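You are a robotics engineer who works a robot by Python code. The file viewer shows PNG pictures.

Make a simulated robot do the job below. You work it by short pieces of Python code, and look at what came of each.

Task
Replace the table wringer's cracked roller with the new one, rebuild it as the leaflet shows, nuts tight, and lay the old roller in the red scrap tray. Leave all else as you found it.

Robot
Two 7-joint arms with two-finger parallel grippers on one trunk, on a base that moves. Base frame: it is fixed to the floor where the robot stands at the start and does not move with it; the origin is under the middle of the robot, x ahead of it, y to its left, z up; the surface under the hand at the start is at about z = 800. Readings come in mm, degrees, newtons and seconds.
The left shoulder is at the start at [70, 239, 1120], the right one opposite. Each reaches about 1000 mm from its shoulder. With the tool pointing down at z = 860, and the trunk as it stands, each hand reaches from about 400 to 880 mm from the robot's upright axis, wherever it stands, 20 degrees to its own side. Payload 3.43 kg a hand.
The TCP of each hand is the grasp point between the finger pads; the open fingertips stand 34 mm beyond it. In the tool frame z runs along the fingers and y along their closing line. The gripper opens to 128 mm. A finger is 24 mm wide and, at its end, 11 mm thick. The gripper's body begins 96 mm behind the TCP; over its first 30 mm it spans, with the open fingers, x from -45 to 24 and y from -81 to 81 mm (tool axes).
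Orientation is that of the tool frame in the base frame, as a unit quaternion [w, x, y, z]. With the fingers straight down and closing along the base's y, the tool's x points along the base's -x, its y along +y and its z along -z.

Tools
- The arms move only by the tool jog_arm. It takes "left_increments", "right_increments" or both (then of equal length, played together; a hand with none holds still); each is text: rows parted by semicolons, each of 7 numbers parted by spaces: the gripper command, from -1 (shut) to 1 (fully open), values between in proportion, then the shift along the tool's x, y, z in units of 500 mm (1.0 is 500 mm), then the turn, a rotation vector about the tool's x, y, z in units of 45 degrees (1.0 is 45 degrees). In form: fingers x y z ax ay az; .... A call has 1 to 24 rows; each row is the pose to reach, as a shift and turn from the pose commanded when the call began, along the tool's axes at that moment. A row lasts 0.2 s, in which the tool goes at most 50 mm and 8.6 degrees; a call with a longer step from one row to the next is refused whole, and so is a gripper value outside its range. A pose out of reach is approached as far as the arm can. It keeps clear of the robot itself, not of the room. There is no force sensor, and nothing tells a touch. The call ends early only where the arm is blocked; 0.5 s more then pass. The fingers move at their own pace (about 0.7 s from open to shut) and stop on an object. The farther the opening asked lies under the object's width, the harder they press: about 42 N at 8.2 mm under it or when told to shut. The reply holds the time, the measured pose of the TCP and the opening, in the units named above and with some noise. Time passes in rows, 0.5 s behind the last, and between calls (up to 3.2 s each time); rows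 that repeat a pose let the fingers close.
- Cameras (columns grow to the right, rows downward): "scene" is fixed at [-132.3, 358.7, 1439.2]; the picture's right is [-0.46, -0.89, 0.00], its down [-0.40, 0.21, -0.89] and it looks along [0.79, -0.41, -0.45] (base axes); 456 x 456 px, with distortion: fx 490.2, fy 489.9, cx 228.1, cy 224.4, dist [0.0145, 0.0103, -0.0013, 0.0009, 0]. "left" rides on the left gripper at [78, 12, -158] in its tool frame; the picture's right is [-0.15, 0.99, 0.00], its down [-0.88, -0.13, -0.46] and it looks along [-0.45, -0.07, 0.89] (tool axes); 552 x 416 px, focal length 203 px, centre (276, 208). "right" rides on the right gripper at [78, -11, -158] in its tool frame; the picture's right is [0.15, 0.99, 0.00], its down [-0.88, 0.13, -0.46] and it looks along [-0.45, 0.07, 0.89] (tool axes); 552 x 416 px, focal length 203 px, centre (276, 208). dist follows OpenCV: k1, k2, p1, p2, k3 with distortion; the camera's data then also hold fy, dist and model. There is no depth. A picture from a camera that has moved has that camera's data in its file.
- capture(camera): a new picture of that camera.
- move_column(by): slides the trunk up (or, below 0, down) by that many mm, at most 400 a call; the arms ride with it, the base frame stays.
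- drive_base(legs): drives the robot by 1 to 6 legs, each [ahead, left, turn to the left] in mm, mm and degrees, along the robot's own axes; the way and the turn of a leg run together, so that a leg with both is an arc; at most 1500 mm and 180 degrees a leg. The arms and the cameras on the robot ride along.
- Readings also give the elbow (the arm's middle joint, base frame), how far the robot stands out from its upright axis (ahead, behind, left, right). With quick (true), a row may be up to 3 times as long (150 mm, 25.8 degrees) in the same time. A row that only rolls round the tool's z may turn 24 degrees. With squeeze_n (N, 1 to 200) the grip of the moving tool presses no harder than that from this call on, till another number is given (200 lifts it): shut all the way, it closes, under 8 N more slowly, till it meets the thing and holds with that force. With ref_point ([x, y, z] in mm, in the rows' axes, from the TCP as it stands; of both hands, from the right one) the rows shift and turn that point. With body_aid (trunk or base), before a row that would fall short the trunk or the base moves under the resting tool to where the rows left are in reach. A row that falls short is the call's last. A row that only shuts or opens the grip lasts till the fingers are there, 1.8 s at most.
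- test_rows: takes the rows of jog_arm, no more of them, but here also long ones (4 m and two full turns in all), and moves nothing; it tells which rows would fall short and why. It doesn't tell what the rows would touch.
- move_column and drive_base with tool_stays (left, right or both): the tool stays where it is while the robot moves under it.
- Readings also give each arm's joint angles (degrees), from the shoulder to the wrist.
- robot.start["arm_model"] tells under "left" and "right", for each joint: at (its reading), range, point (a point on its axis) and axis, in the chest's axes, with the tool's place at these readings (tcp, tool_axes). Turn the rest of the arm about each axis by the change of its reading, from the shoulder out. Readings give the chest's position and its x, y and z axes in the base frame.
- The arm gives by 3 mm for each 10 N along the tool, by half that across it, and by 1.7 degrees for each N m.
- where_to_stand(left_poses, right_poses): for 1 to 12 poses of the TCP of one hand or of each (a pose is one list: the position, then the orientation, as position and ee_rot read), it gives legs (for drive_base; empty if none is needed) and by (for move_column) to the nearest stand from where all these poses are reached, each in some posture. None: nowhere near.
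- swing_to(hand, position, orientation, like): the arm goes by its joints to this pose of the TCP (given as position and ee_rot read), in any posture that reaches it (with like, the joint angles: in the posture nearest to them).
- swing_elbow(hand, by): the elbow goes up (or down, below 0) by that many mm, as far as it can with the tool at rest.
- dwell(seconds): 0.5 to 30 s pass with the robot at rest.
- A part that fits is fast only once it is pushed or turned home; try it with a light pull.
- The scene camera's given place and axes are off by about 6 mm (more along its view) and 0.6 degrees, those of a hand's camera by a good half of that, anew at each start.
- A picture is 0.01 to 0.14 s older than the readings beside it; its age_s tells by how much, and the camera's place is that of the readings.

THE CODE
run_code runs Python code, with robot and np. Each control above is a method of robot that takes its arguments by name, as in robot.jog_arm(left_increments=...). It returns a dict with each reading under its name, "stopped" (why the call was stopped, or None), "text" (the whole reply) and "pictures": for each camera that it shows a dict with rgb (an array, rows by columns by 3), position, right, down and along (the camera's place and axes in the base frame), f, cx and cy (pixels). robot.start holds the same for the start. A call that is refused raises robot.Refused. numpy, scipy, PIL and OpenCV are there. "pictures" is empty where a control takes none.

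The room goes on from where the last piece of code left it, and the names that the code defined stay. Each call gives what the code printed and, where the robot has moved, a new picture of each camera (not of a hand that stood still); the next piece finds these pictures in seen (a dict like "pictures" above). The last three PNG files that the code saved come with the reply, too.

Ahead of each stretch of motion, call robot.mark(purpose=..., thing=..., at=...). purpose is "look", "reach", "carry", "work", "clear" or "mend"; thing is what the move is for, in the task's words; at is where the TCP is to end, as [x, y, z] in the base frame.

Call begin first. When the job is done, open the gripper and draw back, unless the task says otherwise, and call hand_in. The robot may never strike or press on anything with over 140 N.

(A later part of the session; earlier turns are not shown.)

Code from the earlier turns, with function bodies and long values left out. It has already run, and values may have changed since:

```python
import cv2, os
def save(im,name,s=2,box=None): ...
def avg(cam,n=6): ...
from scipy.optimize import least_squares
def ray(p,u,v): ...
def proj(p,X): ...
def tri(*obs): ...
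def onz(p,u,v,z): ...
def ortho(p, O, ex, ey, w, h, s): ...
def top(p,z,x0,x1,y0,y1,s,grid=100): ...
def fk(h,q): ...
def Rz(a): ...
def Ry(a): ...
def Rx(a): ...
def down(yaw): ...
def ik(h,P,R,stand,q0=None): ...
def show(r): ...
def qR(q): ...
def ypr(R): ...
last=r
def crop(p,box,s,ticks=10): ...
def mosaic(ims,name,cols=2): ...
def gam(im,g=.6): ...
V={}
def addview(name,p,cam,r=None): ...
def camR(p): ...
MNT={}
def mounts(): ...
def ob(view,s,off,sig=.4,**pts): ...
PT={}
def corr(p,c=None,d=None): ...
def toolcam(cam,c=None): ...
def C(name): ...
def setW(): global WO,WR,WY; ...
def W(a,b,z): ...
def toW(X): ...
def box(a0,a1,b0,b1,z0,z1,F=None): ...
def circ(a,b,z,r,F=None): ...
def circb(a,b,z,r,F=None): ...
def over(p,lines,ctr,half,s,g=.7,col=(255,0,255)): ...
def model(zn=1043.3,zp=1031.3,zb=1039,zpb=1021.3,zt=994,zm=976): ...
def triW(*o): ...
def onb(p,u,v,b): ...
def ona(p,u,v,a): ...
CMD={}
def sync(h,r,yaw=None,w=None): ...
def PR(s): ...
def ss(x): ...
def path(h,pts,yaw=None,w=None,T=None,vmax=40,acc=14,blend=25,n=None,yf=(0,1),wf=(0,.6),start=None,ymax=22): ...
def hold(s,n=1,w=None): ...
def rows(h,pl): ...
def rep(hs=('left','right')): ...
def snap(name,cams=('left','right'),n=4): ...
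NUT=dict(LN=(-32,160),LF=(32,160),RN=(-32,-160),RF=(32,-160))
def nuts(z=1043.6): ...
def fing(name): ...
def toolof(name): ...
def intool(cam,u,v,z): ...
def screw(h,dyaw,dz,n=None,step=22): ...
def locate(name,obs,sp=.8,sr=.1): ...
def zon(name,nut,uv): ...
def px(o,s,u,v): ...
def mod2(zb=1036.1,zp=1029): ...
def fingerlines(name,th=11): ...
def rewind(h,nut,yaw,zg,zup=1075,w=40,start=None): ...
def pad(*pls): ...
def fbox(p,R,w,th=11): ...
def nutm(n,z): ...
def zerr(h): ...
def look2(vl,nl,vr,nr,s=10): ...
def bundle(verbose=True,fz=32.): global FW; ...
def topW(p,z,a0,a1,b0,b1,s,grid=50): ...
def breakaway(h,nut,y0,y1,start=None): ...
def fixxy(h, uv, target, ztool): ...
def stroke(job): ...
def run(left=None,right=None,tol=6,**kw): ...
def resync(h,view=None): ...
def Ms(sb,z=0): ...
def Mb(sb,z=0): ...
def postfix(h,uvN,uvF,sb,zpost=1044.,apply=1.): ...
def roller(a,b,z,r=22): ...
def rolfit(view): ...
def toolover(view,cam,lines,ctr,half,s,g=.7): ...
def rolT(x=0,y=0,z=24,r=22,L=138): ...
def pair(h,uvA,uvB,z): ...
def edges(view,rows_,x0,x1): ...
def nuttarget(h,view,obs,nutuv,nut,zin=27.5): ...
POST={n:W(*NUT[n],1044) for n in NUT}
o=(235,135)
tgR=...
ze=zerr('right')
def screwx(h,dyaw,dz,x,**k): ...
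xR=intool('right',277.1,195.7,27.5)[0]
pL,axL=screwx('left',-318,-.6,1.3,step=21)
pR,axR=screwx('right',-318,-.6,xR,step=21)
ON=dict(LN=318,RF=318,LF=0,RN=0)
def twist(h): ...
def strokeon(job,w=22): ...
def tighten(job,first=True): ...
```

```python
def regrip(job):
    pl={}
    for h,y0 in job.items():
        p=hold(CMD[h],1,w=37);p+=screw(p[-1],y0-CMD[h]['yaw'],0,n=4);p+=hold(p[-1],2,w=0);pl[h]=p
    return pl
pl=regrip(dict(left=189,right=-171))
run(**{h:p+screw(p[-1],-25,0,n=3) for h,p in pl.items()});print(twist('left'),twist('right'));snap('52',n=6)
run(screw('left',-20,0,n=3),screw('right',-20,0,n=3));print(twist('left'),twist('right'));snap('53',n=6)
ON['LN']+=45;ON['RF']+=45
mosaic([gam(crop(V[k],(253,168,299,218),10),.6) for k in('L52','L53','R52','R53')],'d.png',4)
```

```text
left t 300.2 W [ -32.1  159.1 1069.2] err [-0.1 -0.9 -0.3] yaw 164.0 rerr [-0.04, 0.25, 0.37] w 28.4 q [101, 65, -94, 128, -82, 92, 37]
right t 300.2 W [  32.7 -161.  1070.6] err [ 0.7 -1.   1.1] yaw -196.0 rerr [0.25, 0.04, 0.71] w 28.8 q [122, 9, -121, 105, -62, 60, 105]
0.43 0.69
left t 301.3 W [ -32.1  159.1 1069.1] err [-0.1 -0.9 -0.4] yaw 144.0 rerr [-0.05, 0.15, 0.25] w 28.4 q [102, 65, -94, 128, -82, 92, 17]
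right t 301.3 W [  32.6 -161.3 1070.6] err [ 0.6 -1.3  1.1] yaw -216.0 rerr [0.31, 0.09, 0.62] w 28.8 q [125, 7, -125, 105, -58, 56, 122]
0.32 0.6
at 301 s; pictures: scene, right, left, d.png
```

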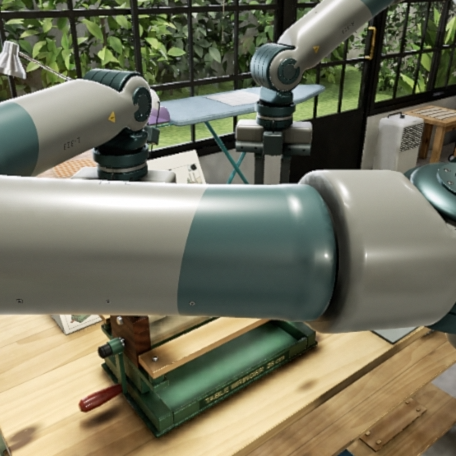

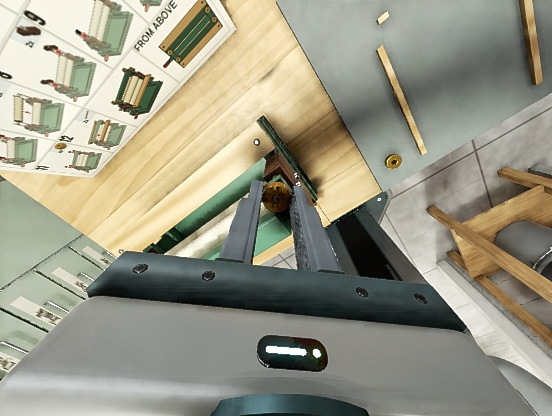

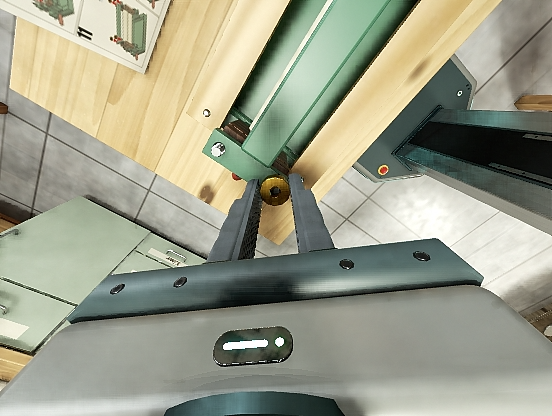

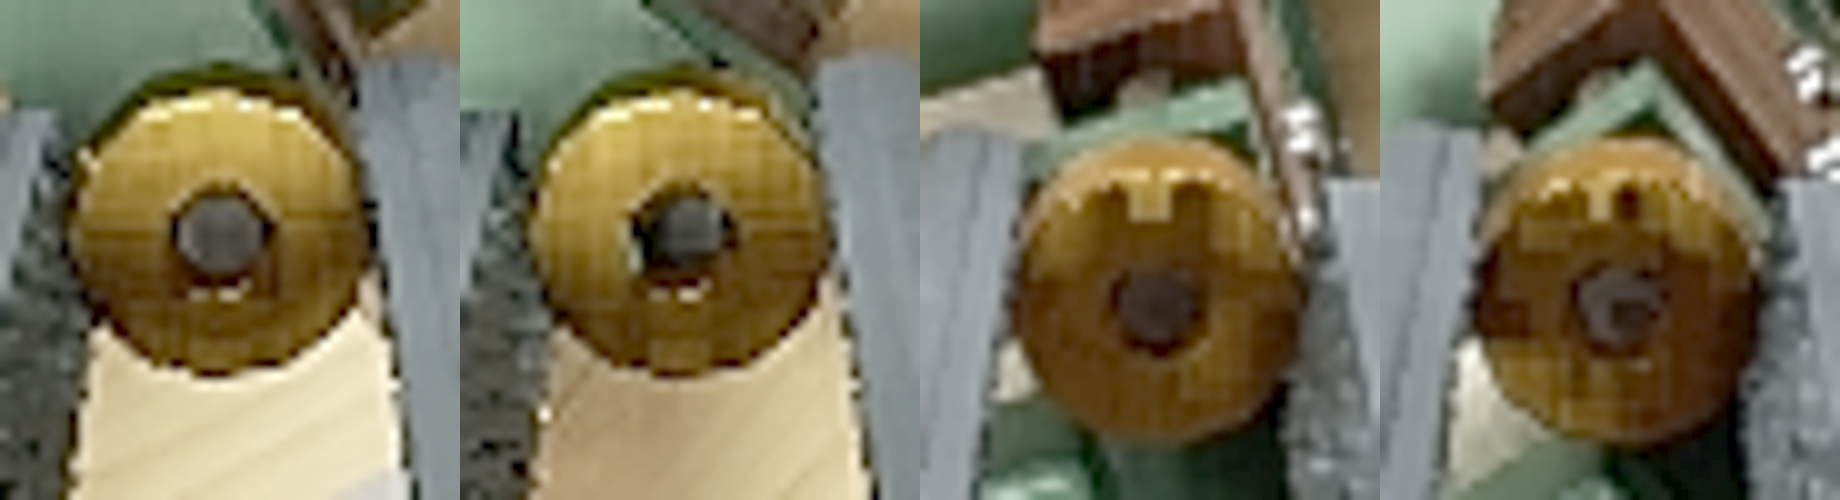

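```python
run(screw('left',-32,0,n=3),screw('right',-32,0,n=3));print(twist('left'),twist('right'));snap('54',n=6)
ON['LN']+=32;ON['RF']+=32
mosaic([gam(crop(V[k],(253,168,299,218),10),.6) for k in('L53','L54','R53','R54')],'d.png',4)
```

```text
left t 302.5 W [ -32.1  159.1 1068.4] err [-0.1 -0.9 -1.1] yaw 112.0 rerr [-0.0, 0.16, 0.84] w 28.5 q [100, 65, -92, 128, -82, 93, -14]
right t 302.5 W [  31.7 -161.8 1069.1] err [-0.3 -1.8 -0.4] yaw -248.0 rerr [0.16, 0.0, 0.68] w 27.0 q [129, 4, -131, 105, -52, 51, 150]
0.85 0.71
at 303 s; pictures: scene, right, left, d.png
```

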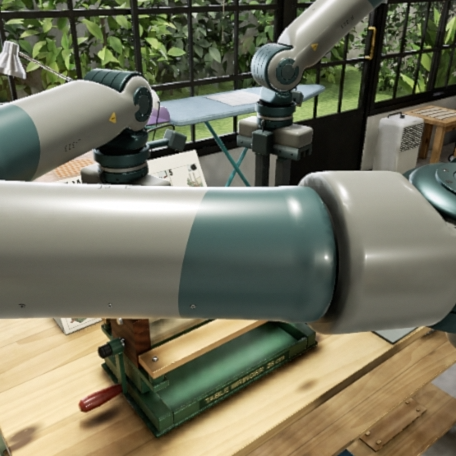

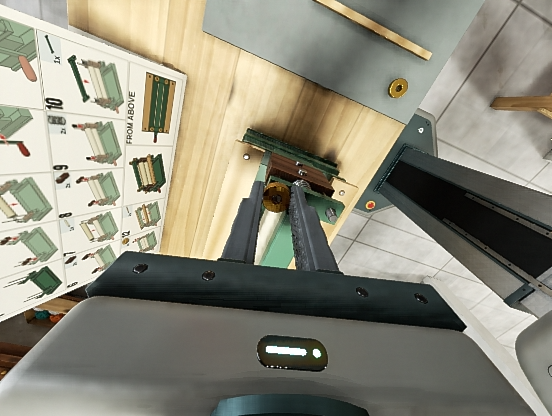

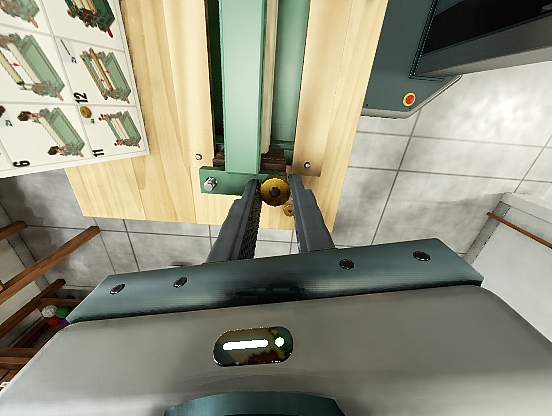

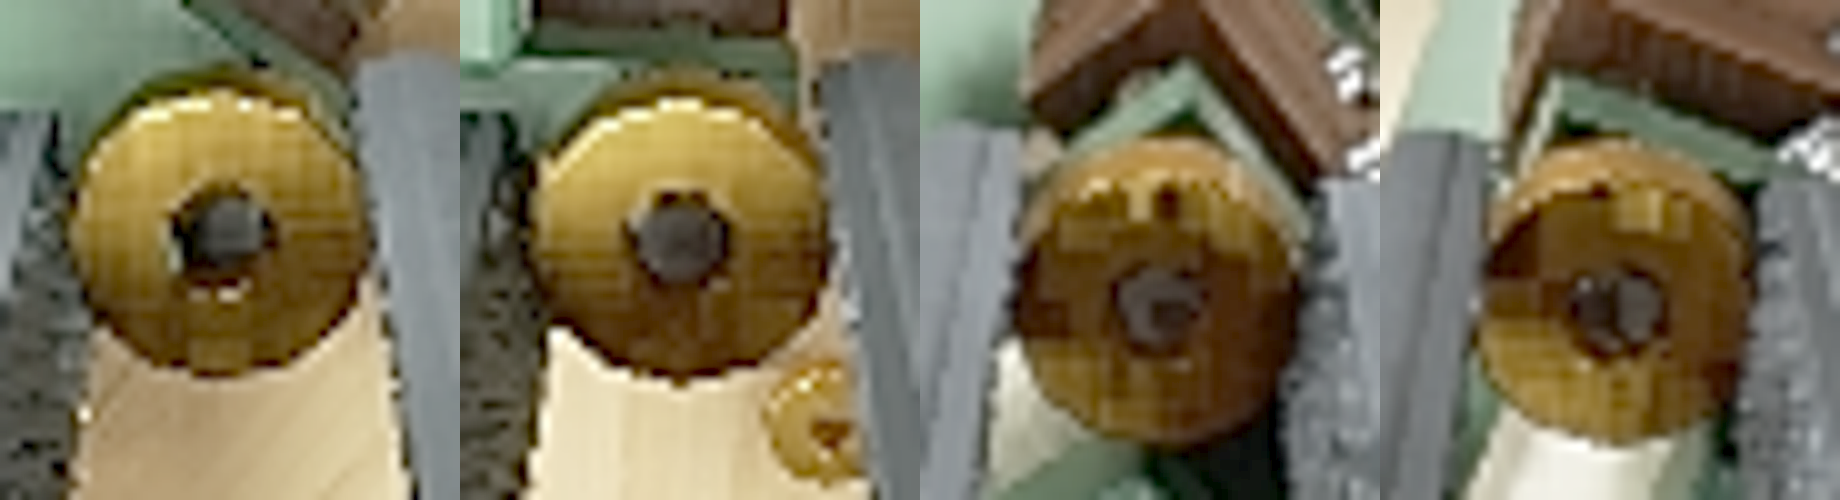

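```python
pl=regrip(dict(left=174,right=-188))
run(**pl);snap('55',n=6)
run(screw('left',-45,0,n=5),screw('right',-45,0,n=5));print(twist('left'),twist('right'));snap('56',n=6)
mosaic([gam(crop(V[k],(253,168,299,218),10),.6) for k in('L55','L56','R55','R56')],'d.png',4)
```

```text
left t 304.9 W [ -32.1  159.9 1067.8] err [-0.1 -0.1 -1.7] yaw 174.0 rerr [0.05, 0.22, 0.04] w 26.9 q [102, 65, -94, 128, -82, 92, 46]
right t 304.9 W [  32.9 -159.9 1069.7] err [0.9 0.1 0.2] yaw -188.0 rerr [-0.14, -0.08, 0.2] w 28.3 q [121, 9, -120, 105, -63, 61, 98]
left t 306.9 W [ -31.6  159.5 1067.9] err [ 0.4 -0.5 -1.6] yaw 129.0 rerr [0.16, 0.03, 0.07] w 26.9 q [100, 65, -92, 128, -83, 93, 2]
right t 306.9 W [  31.9 -161.2 1069.6] err [-0.1 -1.2  0.1] yaw -233.0 rerr [-0.0, 0.0, 0.28] w 28.6 q [126, 6, -128, 105, -56, 54, 138]
0.05 0.34
at 307 s; pictures: scene, right, left, d.png
```

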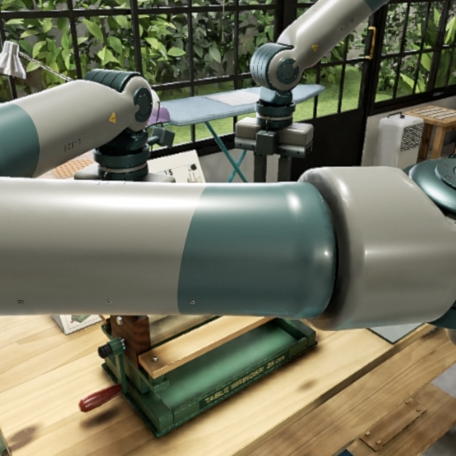

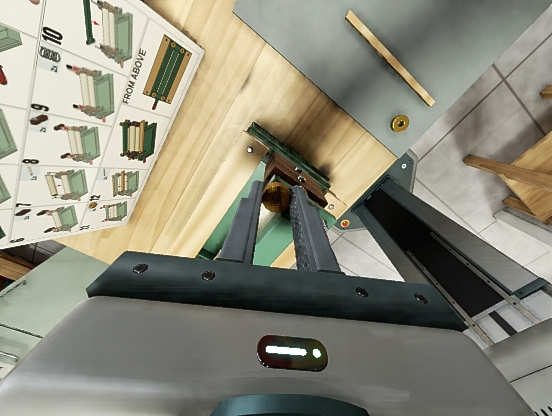

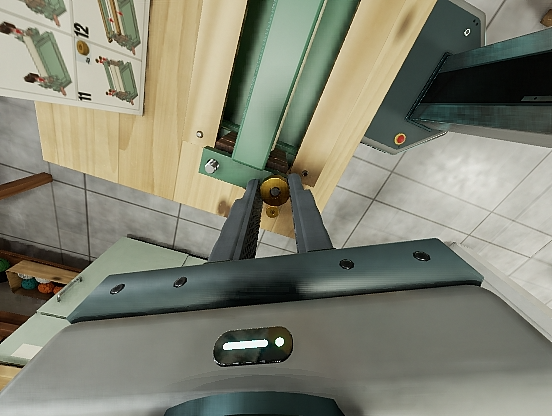

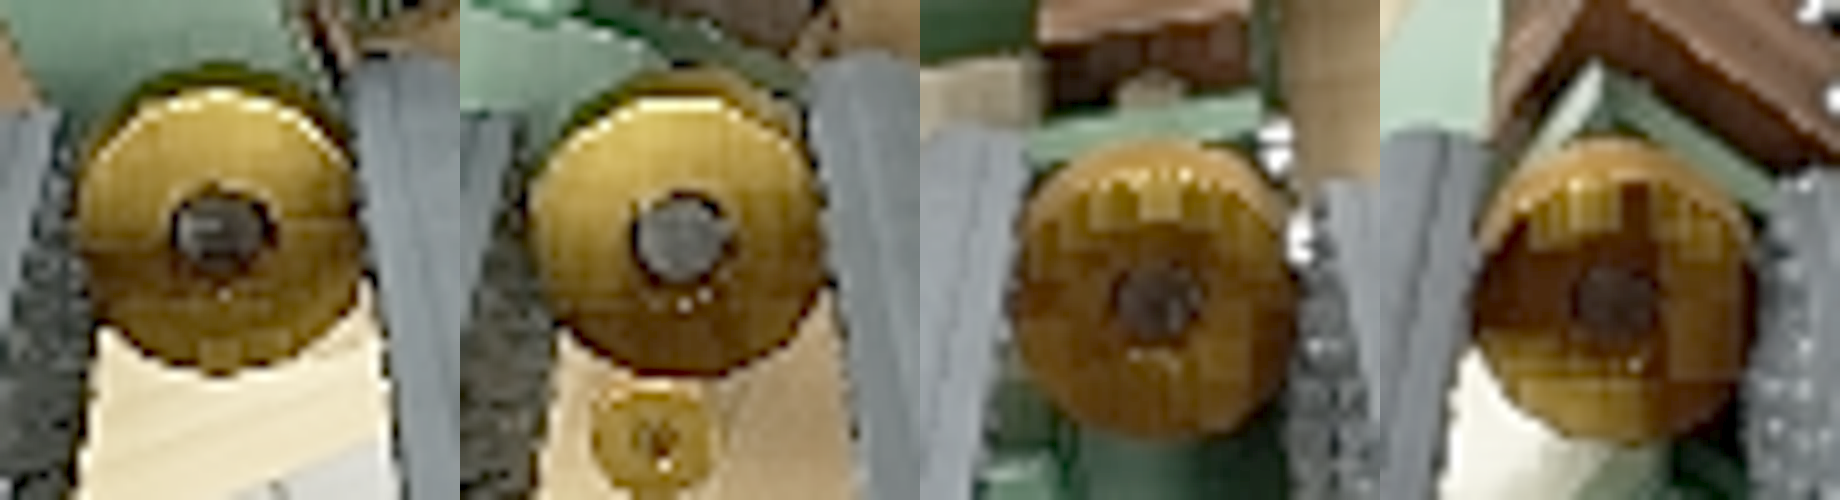

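```python
def phase(view,z,yawcmd,ctr=None,arc=(125,235)):
    h=V[view]['cam'];p=dict(toolcam(h));im=V[view]['rgb'].astype(np.float32)
    c0=np.array([0.,0.]) if ctr is None else ctr
    th=np.radians(np.arange(arc[0],arc[1],1.5));rs=np.arange(11.5,18.5,.05)
    for it in range(2):
        X=np.stack([c0[0]+rs[None]*np.cos(th)[:,None],c0[1]+rs[None]*np.sin(th)[:,None],np.full((len(th),len(rs)),z)],-1)
        uv=proj(p,X.reshape(-1,3)).reshape(len(th),len(rs),2).astype(np.float32)-.5
        s=cv2.remap(im,uv[...,0],uv[...,1],cv2.INTER_CUBIC)
        f=(s[...,2]+8)/(s[...,0]+8);f=cv2.GaussianBlur(s[...,2],(0,0),sigmaX=6,sigmaY=1);d=np.diff(f,axis=1);r=rs[np.argmax(d,1)]
        A=np.stack([np.ones_like(th),np.cos(th),np.sin(th),np.cos(12*th),np.sin(12*th)],1);co=np.linalg.lstsq(A,r,rcond=None)[0]
    ph=np.degrees(np.arctan2(co[4],co[3]))/12
    return round(ph%30,1),'world',round((yawcmd-ph)%30,1),'amp',round(np.hypot(co[3],co[4]),2),'res',round(np.std(r-A@co),2)
for v,y in(('L52',164),('L53',144),('L54',112),('L55',174),('L56',129),('R52',-196),('R53',-216),('R54',-248),('R55',-188),('R56',-233)): print(v,phase(v,24.,y))
```

```text
L52 (np.float64(9.6), 'world', np.float64(4.4), 'amp', np.float64(0.17), 'res', np.float64(0.13))
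L53 (np.float64(8.9), 'world', np.float64(15.1), 'amp', np.float64(0.18), 'res', np.float64(0.11))
L54 (np.float64(9.2), 'world', np.float64(12.8), 'amp', np.float64(0.13), 'res', np.float64(0.2))
L55 (np.float64(9.8), 'world', np.float64(14.2), 'amp', np.float64(0.18), 'res', np.float64(0.16))
L56 (np.float64(24.3), 'world', np.float64(14.7), 'amp', np.float64(0.15), 'res', np.float64(0.14))
R52 (np.float64(7.9), 'world', np.float64(6.1), 'amp', np.float64(0.22), 'res', np.float64(1.01))
R53 (np.float64(7.1), 'world', np.float64(16.9), 'amp', np.float64(0.72), 'res', np.float64(0.9))
R54 (np.float64(14.3), 'world', np.float64(7.7), 'amp', np.float64(0.1), 'res', np.float64(0.39))
R55 (np.float64(6.0), 'world', np.float64(16.0), 'amp', np.float64(0.74), 'res', np.float64(1.06))
R56 (np.float64(9.2), 'world', np.float64(27.8), 'amp', np.float64(0.54), 'res', np.float64(0.78))
at 307 s; pictures: none, as the robot has not moved
```

```python
def phase(view,z,yawcmd,arc=(125,235)):
    h=V[view]['cam'];p=dict(toolcam(h));im=V[view]['rgb'].astype(np.float32)
    th=np.radians(np.arange(arc[0],arc[1],1.5));rs=np.arange(10,20,.05)
    X=np.stack([rs[None]*np.cos(th)[:,None],rs[None]*np.sin(th)[:,None],np.full((len(th),len(rs)),z)],-1)
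    uv=proj(p,X.reshape(-1,3)).reshape(len(th),len(rs),2).astype(np.float32)-.5
    s=cv2.remap(im,uv[...,0],uv[...,1],cv2.INTER_CUBIC);s=cv2.GaussianBlur(s,(0,0),sigmaX=5,sigmaY=.7)
    ch=(s[...,2]+10)/(s[...,0]+10);r0=rs[np.argmax(ch>.55,1)]
    g=np.linalg.norm(np.diff(s,axis=1),axis=2)
    A=np.stack([np.ones_like(th),np.cos(th),np.sin(th),np.cos(12*th),np.sin(12*th)],1)
    c=least_squares(lambda c:A[:,:3]@c-r0,[14.5,0,0],loss='cauchy',f_scale=.3).x;rr=A[:,:3]@c
    g=g*(np.abs(rs[None,:-1]-rr[:,None])<1.);r=rs[np.argmax(g,1)]
    co=least_squares(lambda c:A@c-r,np.r_[c,0,0],loss='cauchy',f_scale=.15).x;ph=np.degrees(np.arctan2(co[4],co[3]))/12
    return 'hand %.1f world %.1f amp %.2f res %.2f'%(ph%30,(yawcmd-ph)%30,np.hypot(co[3],co[4]),np.median(np.abs(r-A@co)))
for v,y in(('L52',164),('L53',144),('L54',112),('L55',174),('L56',129),('R52',-196),('R53',-216),('R54',-248),('R55',-188),('R56',-233)): print(v,phase(v,24.,y))
```

```text
L52 hand 9.9 world 4.1 amp 0.16 res 0.08
L53 hand 9.7 world 14.3 amp 0.15 res 0.06
L54 hand 10.3 world 11.7 amp 0.08 res 0.10
L55 hand 10.1 world 13.9 amp 0.15 res 0.10
L56 hand 24.6 world 14.4 amp 0.19 res 0.10
R52 hand 16.0 world 28.0 amp 0.17 res 0.11
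R53 hand 9.9 world 14.1 amp 0.22 res 0.10
R54 hand 25.2 world 26.8 amp 0.22 res 0.08
R55 hand 25.1 world 26.9 amp 0.12 res 0.09
R56 hand 9.4 world 27.6 amp 0.11 res 0.12
at 307 s; pictures: none, as the robot has not moved
```

```python
ON['LN']=1496;ON['RF']=1513
q=toW(onz(C('R49'),318.5,165,821.5));print(q)
robot.mark(purpose='reach',thing='nuts (left far, right near)',at=W(q[0],q[1],848).tolist())
pL=hold(CMD['left'],2,w=38)
pL+=path('left',[W(-32,160,1112),W(-70,300,1095),W(-75,300,868)],yaw=280,w=44,blend=[18,70],start=pL[-1],n=19,yf=(.2,.9),wf=(.3,.6))
pR=hold(CMD['right'],2,w=38)
pR+=path('right',[W(32,-160,1112),W(-70,-335,1095),W(q[0]+20,q[1],915),W(q[0],q[1],874)],yaw=60,w=44,blend=[18,70,25],start=pR[-1],n=21,yf=(.15,.95),wf=(.3,.6))
print(len(pL),len(pR));run(pL,pR);snap('57',n=6)
mosaic([gam(crop(V['L57'],(245,155,310,215),9),.7),gam(crop(V['R57'],(245,155,310,215),9),.7)],'d.png',2)
```

```text
[-126.8 -338.6  821.5]
21 23
left t 312.9 W [-76.1 298.6 867.5] err [-1.1 -1.4 -0.5] yaw 280.0 rerr [-0.09, -0.07, -0.1] w 43.2 q [82, 82, -106, 121, -104, 70, 132]
right t 312.9 W [-126.  -338.8  873.5] err [ 0.8 -0.2 -0.5] yaw 60.0 rerr [0.03, 0.25, 0.0] w 43.6 q [95, 35, -126, 140, -114, 66, -121]
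at 313 s; pictures: scene, right, left, d.png
```

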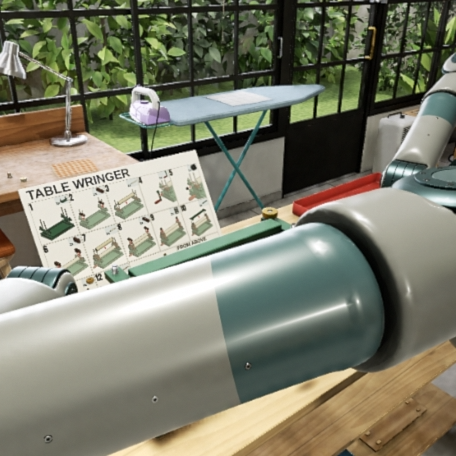

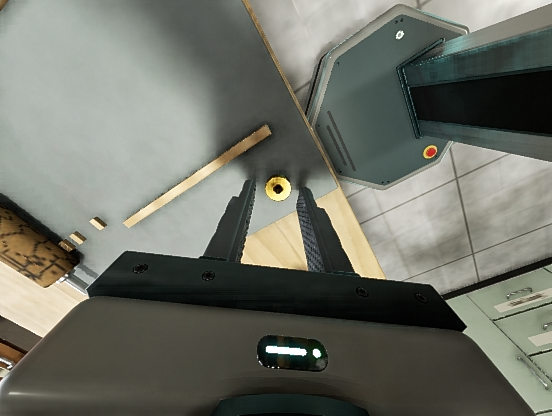

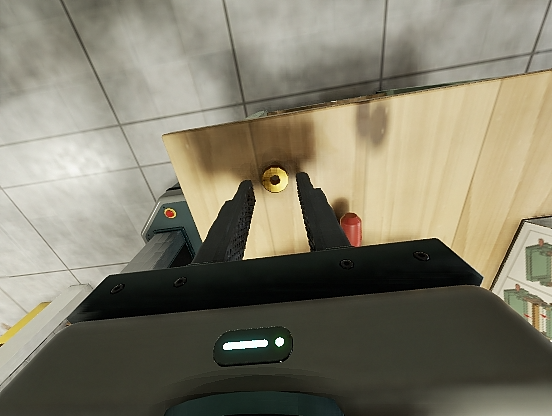

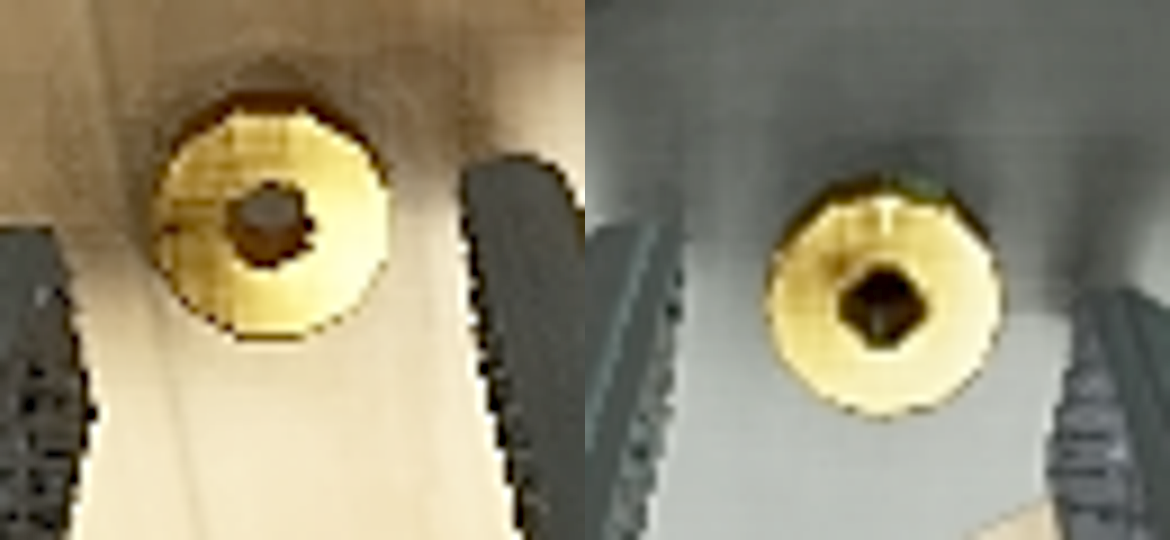

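```python
print({k:v for k,v in last.items() if k not in('pictures','text')})
mosaic([crop(V['L57'],(226,140,326,240),8),crop(V['R57'],(226,140,326,240),8)],'a.png')
for h,uv in(('left',(275.0,180.0)),('right',(278.3,189.1))):
    print(h,intool(h,*uv,53))
```

```text
{'stopped': None, 'clock': 312.9, 'left_position': [387.4, 323.9, 867.5], 'left_ee_rot': [0.001, 0.643, 0.765, 0.0], 'left_grip_width': 43.2, 'left_joint angles': [81.9, 81.6, -105.8, 120.7, -103.9, 70.1, 131.7], 'left_elbow': [100.6, 462.2, 1227.0], 'right_position': [448.6, -312.5, 873.5], 'right_ee_rot': [-0.002, -0.5, 0.866, 0.001], 'right_grip_width': 43.6, 'right_joint angles': [94.6, 34.9, -125.7, 139.6, -114.0, 66.2, -121.4], 'right_elbow': [565.5, -595.0, 1258.6], "left joints allow a turn about the tool's z of": [300.0, -40.0], "right joints allow a turn about the tool's z of": [310.0, -60.0], 'trunk travel left (down, up)': [-732.0, 208.0], 'robot x, y, heading': [55.0, -215.3, 9.7], 'stands out': [517.0, 299.0, 735.0, 545.0], 'chest position': [58.7, -213.2, 1247.5], 'chest axes': [[0.985, 0.1726, -0.0031], [-0.1726, 0.985, -0.0011], [0.0029, 0.0016, 1.0]]}
left [ 1. -0. 53.]
right [-1.9  2.  53. ]
at 313 s; pictures: a.png
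```

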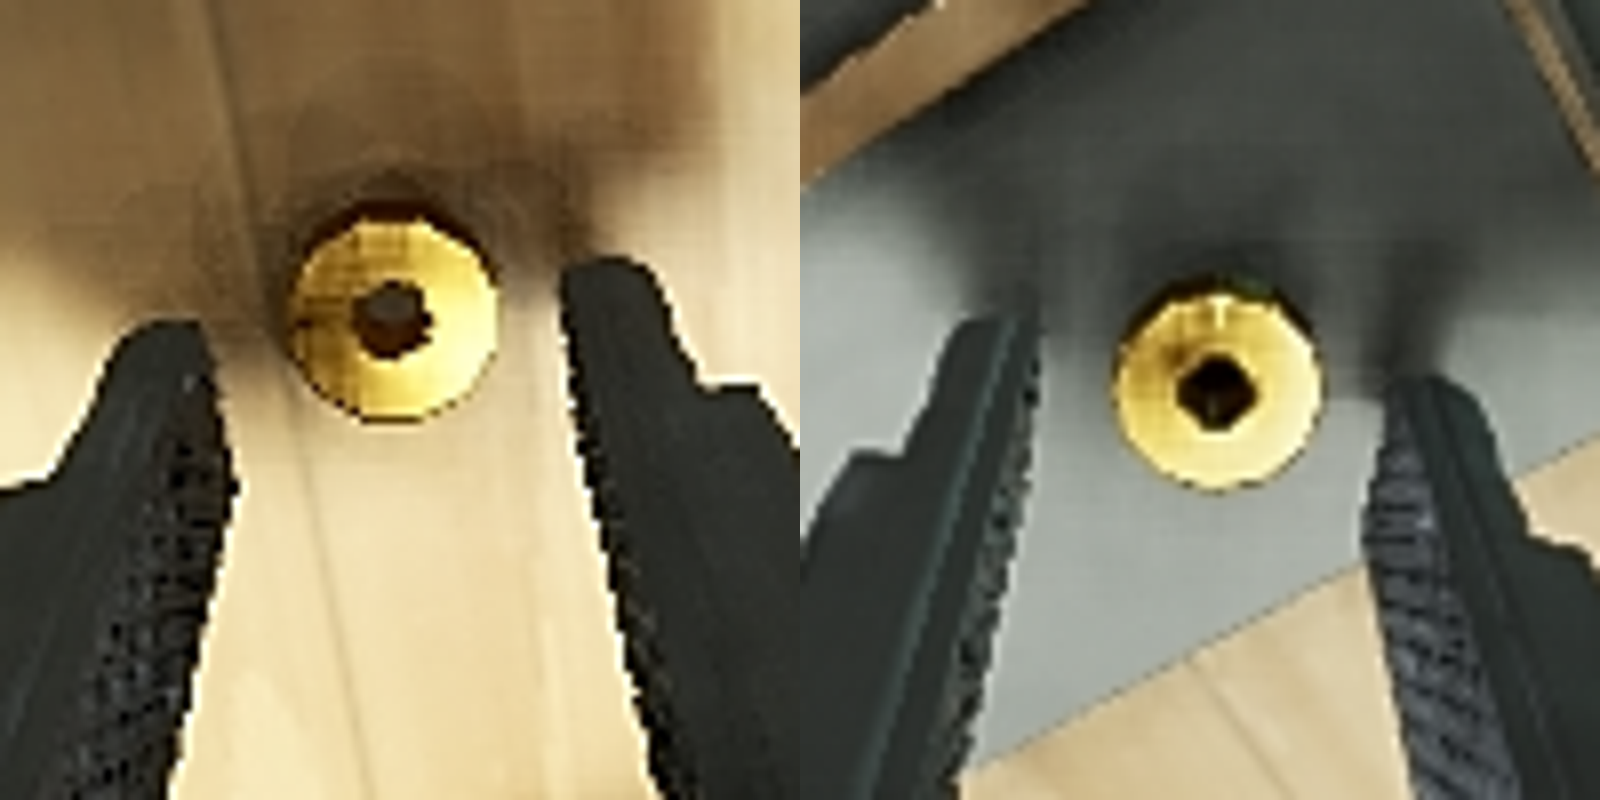

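```python
tl=CMD['left']['p']+PR(CMD['left'])@[1.9,0,0];tl[2]=842.5
tr=CMD['right']['p']+PR(CMD['right'])@[-0.9,2.0,0];tr[2]=848.5
robot.mark(purpose='reach',thing='the last two nuts',at=tl.tolist())
pl=path('left',[tl],n=4);pr=path('right',[tr],n=4)
run(left=pl+hold(pl[-1],1)+hold(pl[-1],2,w=20),right=pr+hold(pr[-1],1)+hold(pr[-1],2,w=20))
snap('58')
mosaic([crop(V['L58'],(226,150,326,250),8),crop(V['R58'],(226,150,326,250),8)],'a.png')
```

```text
left t 315.0 W [-75.2 300.7 841.8] err [-0.2 -1.2 -0.7] yaw 280.0 rerr [-0.24, 0.1, -0.18] w 27.1 q [79, 80, -107, 119, -106, 67, 132]
right t 315.0 W [-125.5 -337.5  848.4] err [ 2.3 -0.9 -0.1] yaw 60.0 rerr [-0.08, 0.22, 0.0] w 28.7 q [91, 34, -127, 138, -117, 66, -121]
at 315 s; pictures: scene, right, left, a.png
```

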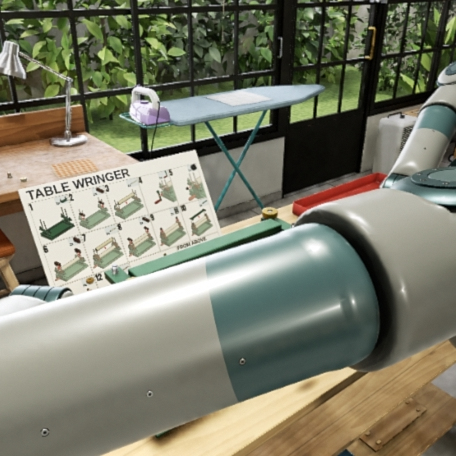

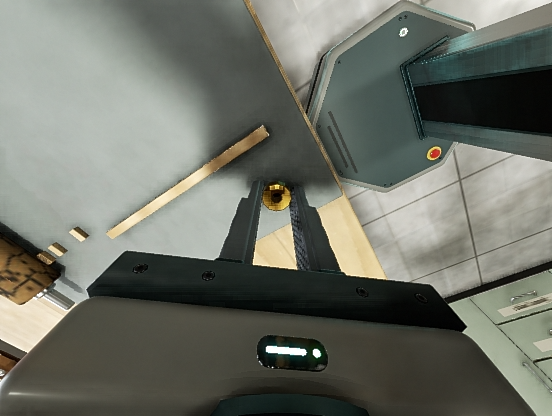

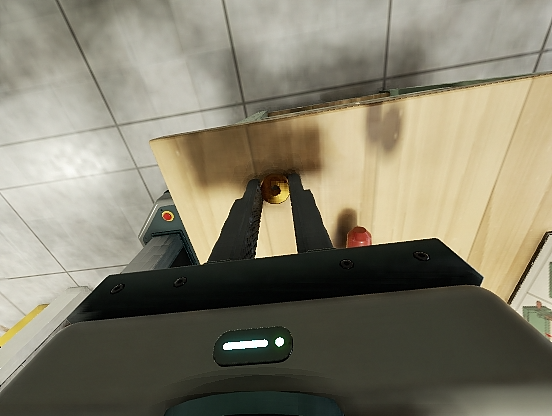

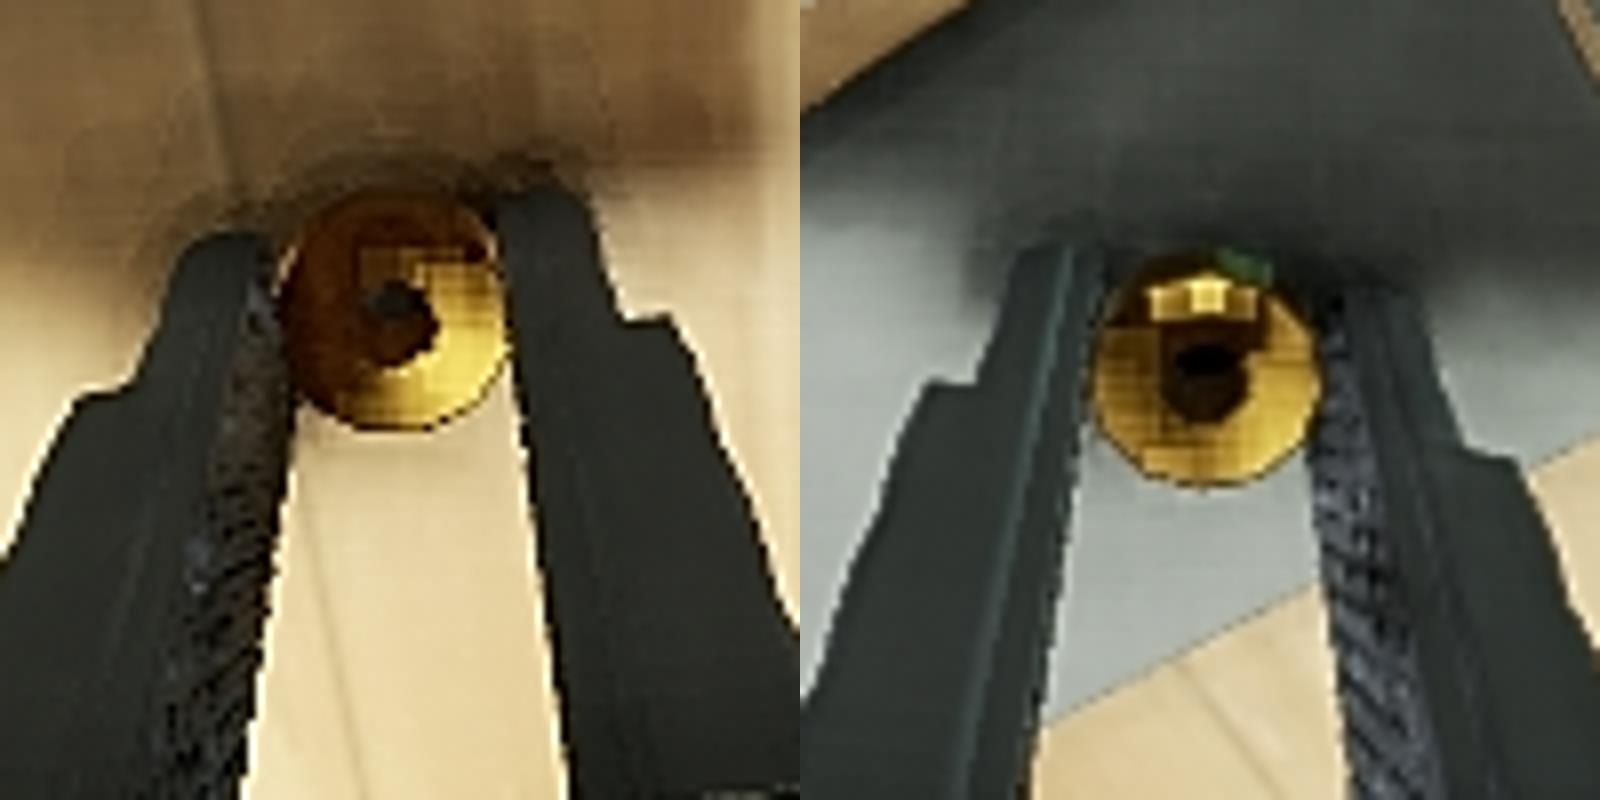

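```python
print(intool('left',275.4,190.3,27.5),intool('right',276.9,197.5,27.5))
q=toW(CMD['right']['p']);ql=toW(CMD['left']['p']);print(q,ql)
PL=path('left',[W(ql[0],ql[1],900),W(-20,290,1108),W(32,175,1108),W(32,160,1091)],yaw=290,blend=[30,50,12],vmax=42)
PRr=path('right',[W(q[0],q[1],878),W(q[0]+22,q[1],915),W(-70,-335,1108),W(-32,-172,1108),W(-32,-160,1091)],yaw=88,blend=[15,20,50,10],vmax=42)
print(len(PL),len(PRr))
for p in PRr: print(toW(p['p']).round(0),round(p['yaw']))
for p in PL: print(toW(p['p']).round(0),round(p['yaw']))
run(left=PL,right=PRr,test=True)
```

```text
[-0.7  0.4 27.5] [-1.1  0.2 27.5]
[-127.7 -336.6  848.5] [-75.  301.9 842.5]
13 14
[-128. -337.  855.] 60
[-127. -337.  874.] 62
[-113. -337.  903.] 64
[-101. -336.  941.] 66
[ -94. -336.  980.] 69
[ -86. -336. 1020.] 72
[ -79. -335. 1059.] 74
[ -70. -323. 1095.] 76
[ -59. -288. 1108.] 79
[ -50. -248. 1108.] 82
[ -41. -209. 1108.] 84
[ -33. -178. 1108.] 86
[ -32. -164. 1096.] 88
[ -32. -160. 1091.] 88
[-75. 302. 849.] 280
[-75. 302. 869.] 281
[-73. 301. 902.] 282
[-64. 300. 942.] 283
[-54. 297. 981.] 284
[ -43.  295. 1020.] 285
[ -33.  293. 1060.] 285
[ -19.  280. 1095.] 286
[  -1.  247. 1108.] 287
[  16.  210. 1108.] 288
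[  29.  180. 1107.] 289
[  32.  164. 1096.] 290
[  32.  160. 1091.] 290
14 every row is in reach
at 315 s; pictures: scene
```

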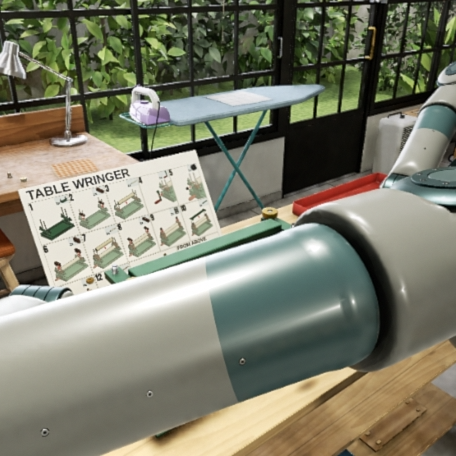

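```python
p=C('L58')
for z in (830,860,890,920,950): print(z,toW(onz(p,358,230,z)))
mosaic([V['L57']['rgb'],V['L58']['rgb']],'a.png')
print([k for k in V.keys()][-20:])
```

```text
830 [ -0.7 254.5 830. ]
860 [-11.7 276.3 860. ]
890 [-22.6 298.  890. ]
920 [-33.6 319.7 920. ]
950 [-44.6 341.5 950. ]
['L49', 'R49', 'L50', 'R50', 'L51', 'R51', 'L52', 'R52', 'L53', 'R53', 'L54', 'R54', 'L55', 'R55', 'L56', 'R56', 'L57', 'R57', 'L58', 'R58']
at 315 s; pictures: a.png
```

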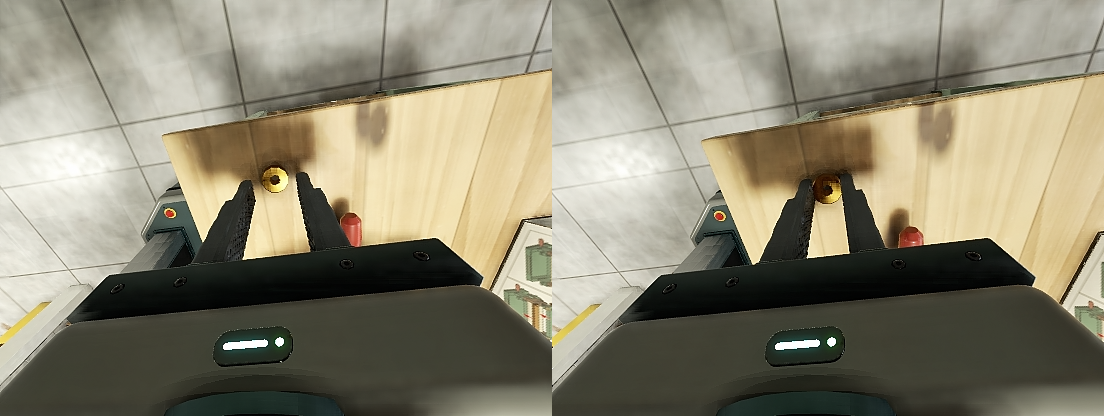

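```python
robot.mark(purpose='carry',thing='the last two nuts, onto their posts',at=W(32,160,1091).tolist())
run(left=PL,right=PRr)
snap('59')
mosaic([crop(V['L59'],(156,80,396,280),4),crop(V['R59'],(156,80,396,280),4)],'a.png')
for v,ks in(('L59',['LN','LF','pinLN','pinLF']),('R59',['RF','RN','pinRN','pinRF'])):
    print(v,{k:proj(C(v),PT[k]).round(1).tolist() for k in ks})
```

```text
left t 318.3 W [  31.2  160.  1090.3] err [-0.8 -0.  -0.7] yaw 290.0 rerr [-0.08, 0.24, -0.05] w 27.1 q [100, 60, -91, 115, -82, 95, 156]
right t 318.3 W [ -31.8 -160.1 1090.3] err [ 0.2 -0.1 -0.7] yaw 88.0 rerr [-0.35, -0.1, 0.06] w 28.7 q [116, 14, -107, 115, -71, 71, -163]
L59 {'LN': [216.3, 181.4], 'LF': [277.0, 183.1], 'pinLN': [205.7, 156.2], 'pinLF': [307.6, 159.0]}
R59 {'RF': [218.2, 194.3], 'RN': [276.5, 190.8], 'pinRN': [305.8, 162.9], 'pinRF': [207.2, 169.2]}
at 318 s; pictures: scene, right, left, a.png
```

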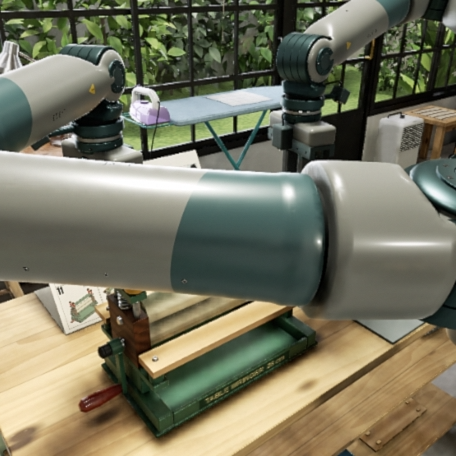

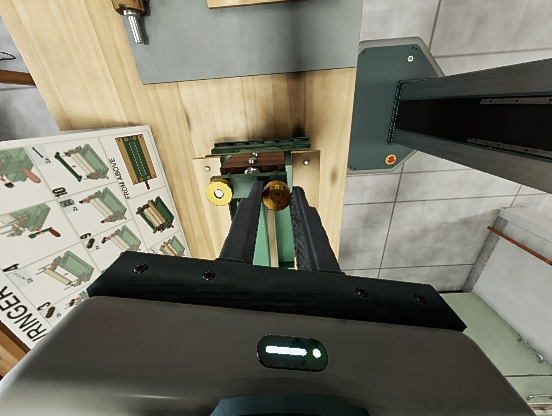

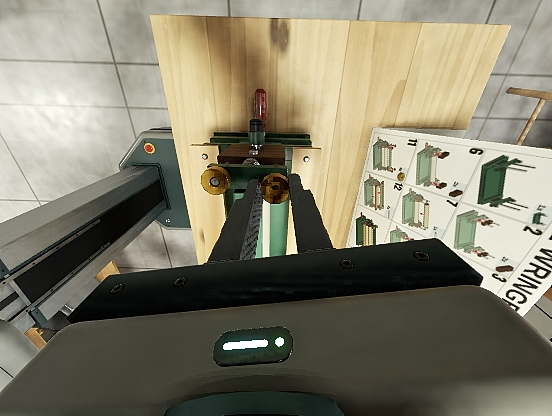

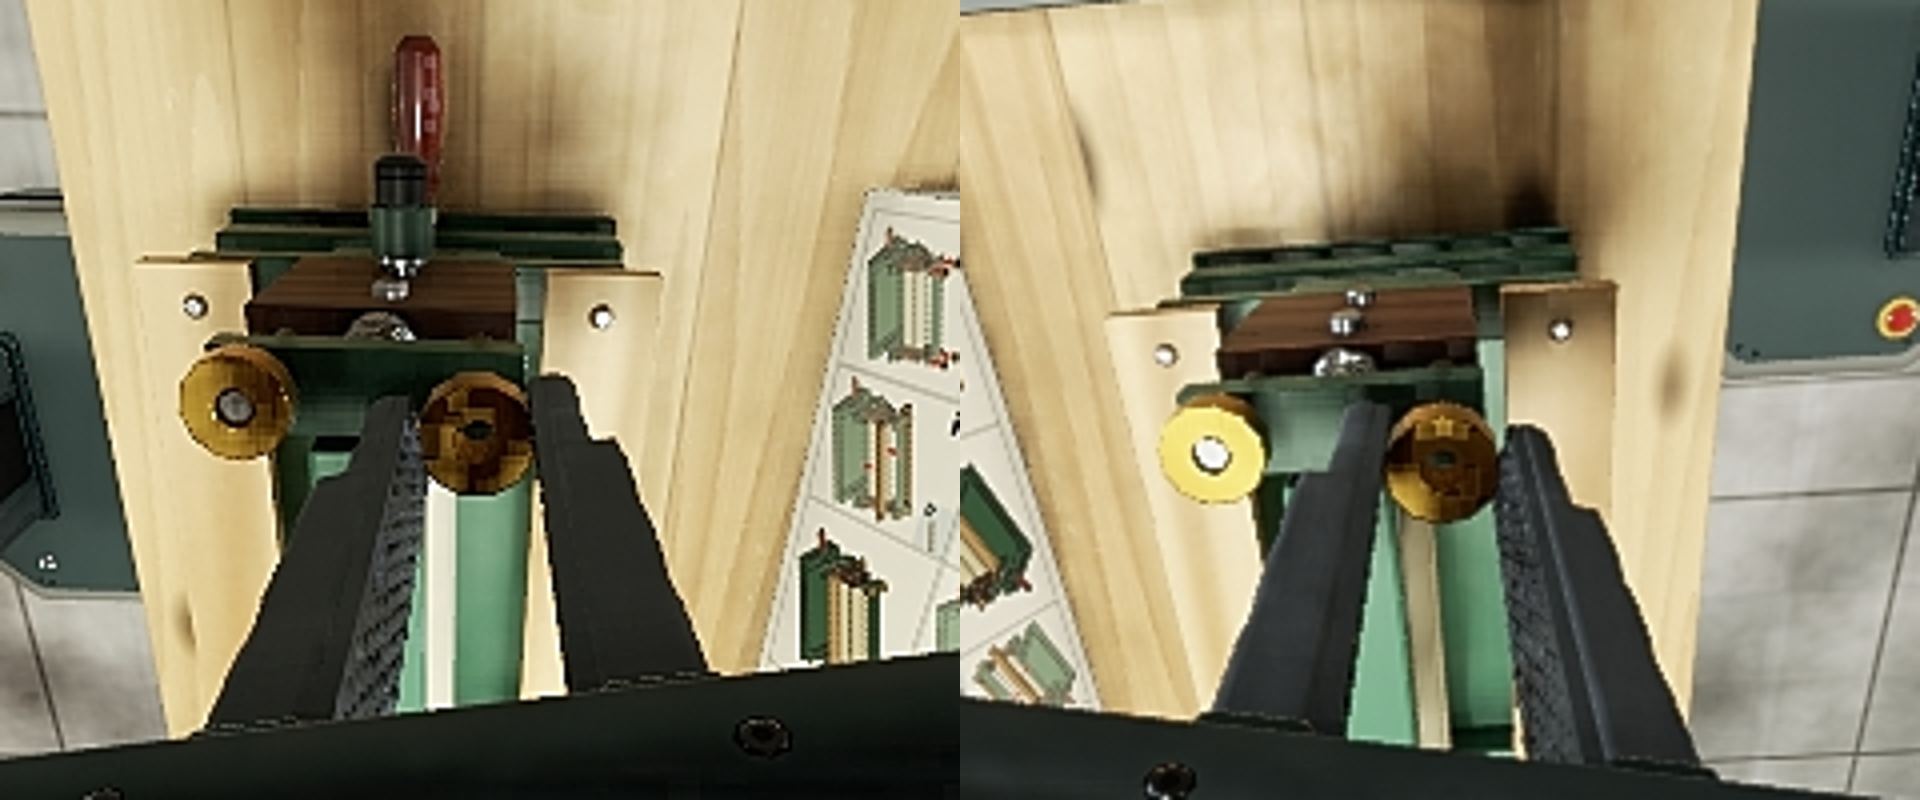

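```python
mosaic([gam(crop(V['L59'],(192,140,322,220),14),.7) if 'gam' in globals() else crop(V['L59'],(192,140,322,220),14)],'a.png',1)
mosaic([gam(crop(V['R59'],(192,145,322,225),14),.7)],'b.png',1)
```

```text
at 318 s; pictures: a.png, b.png
```

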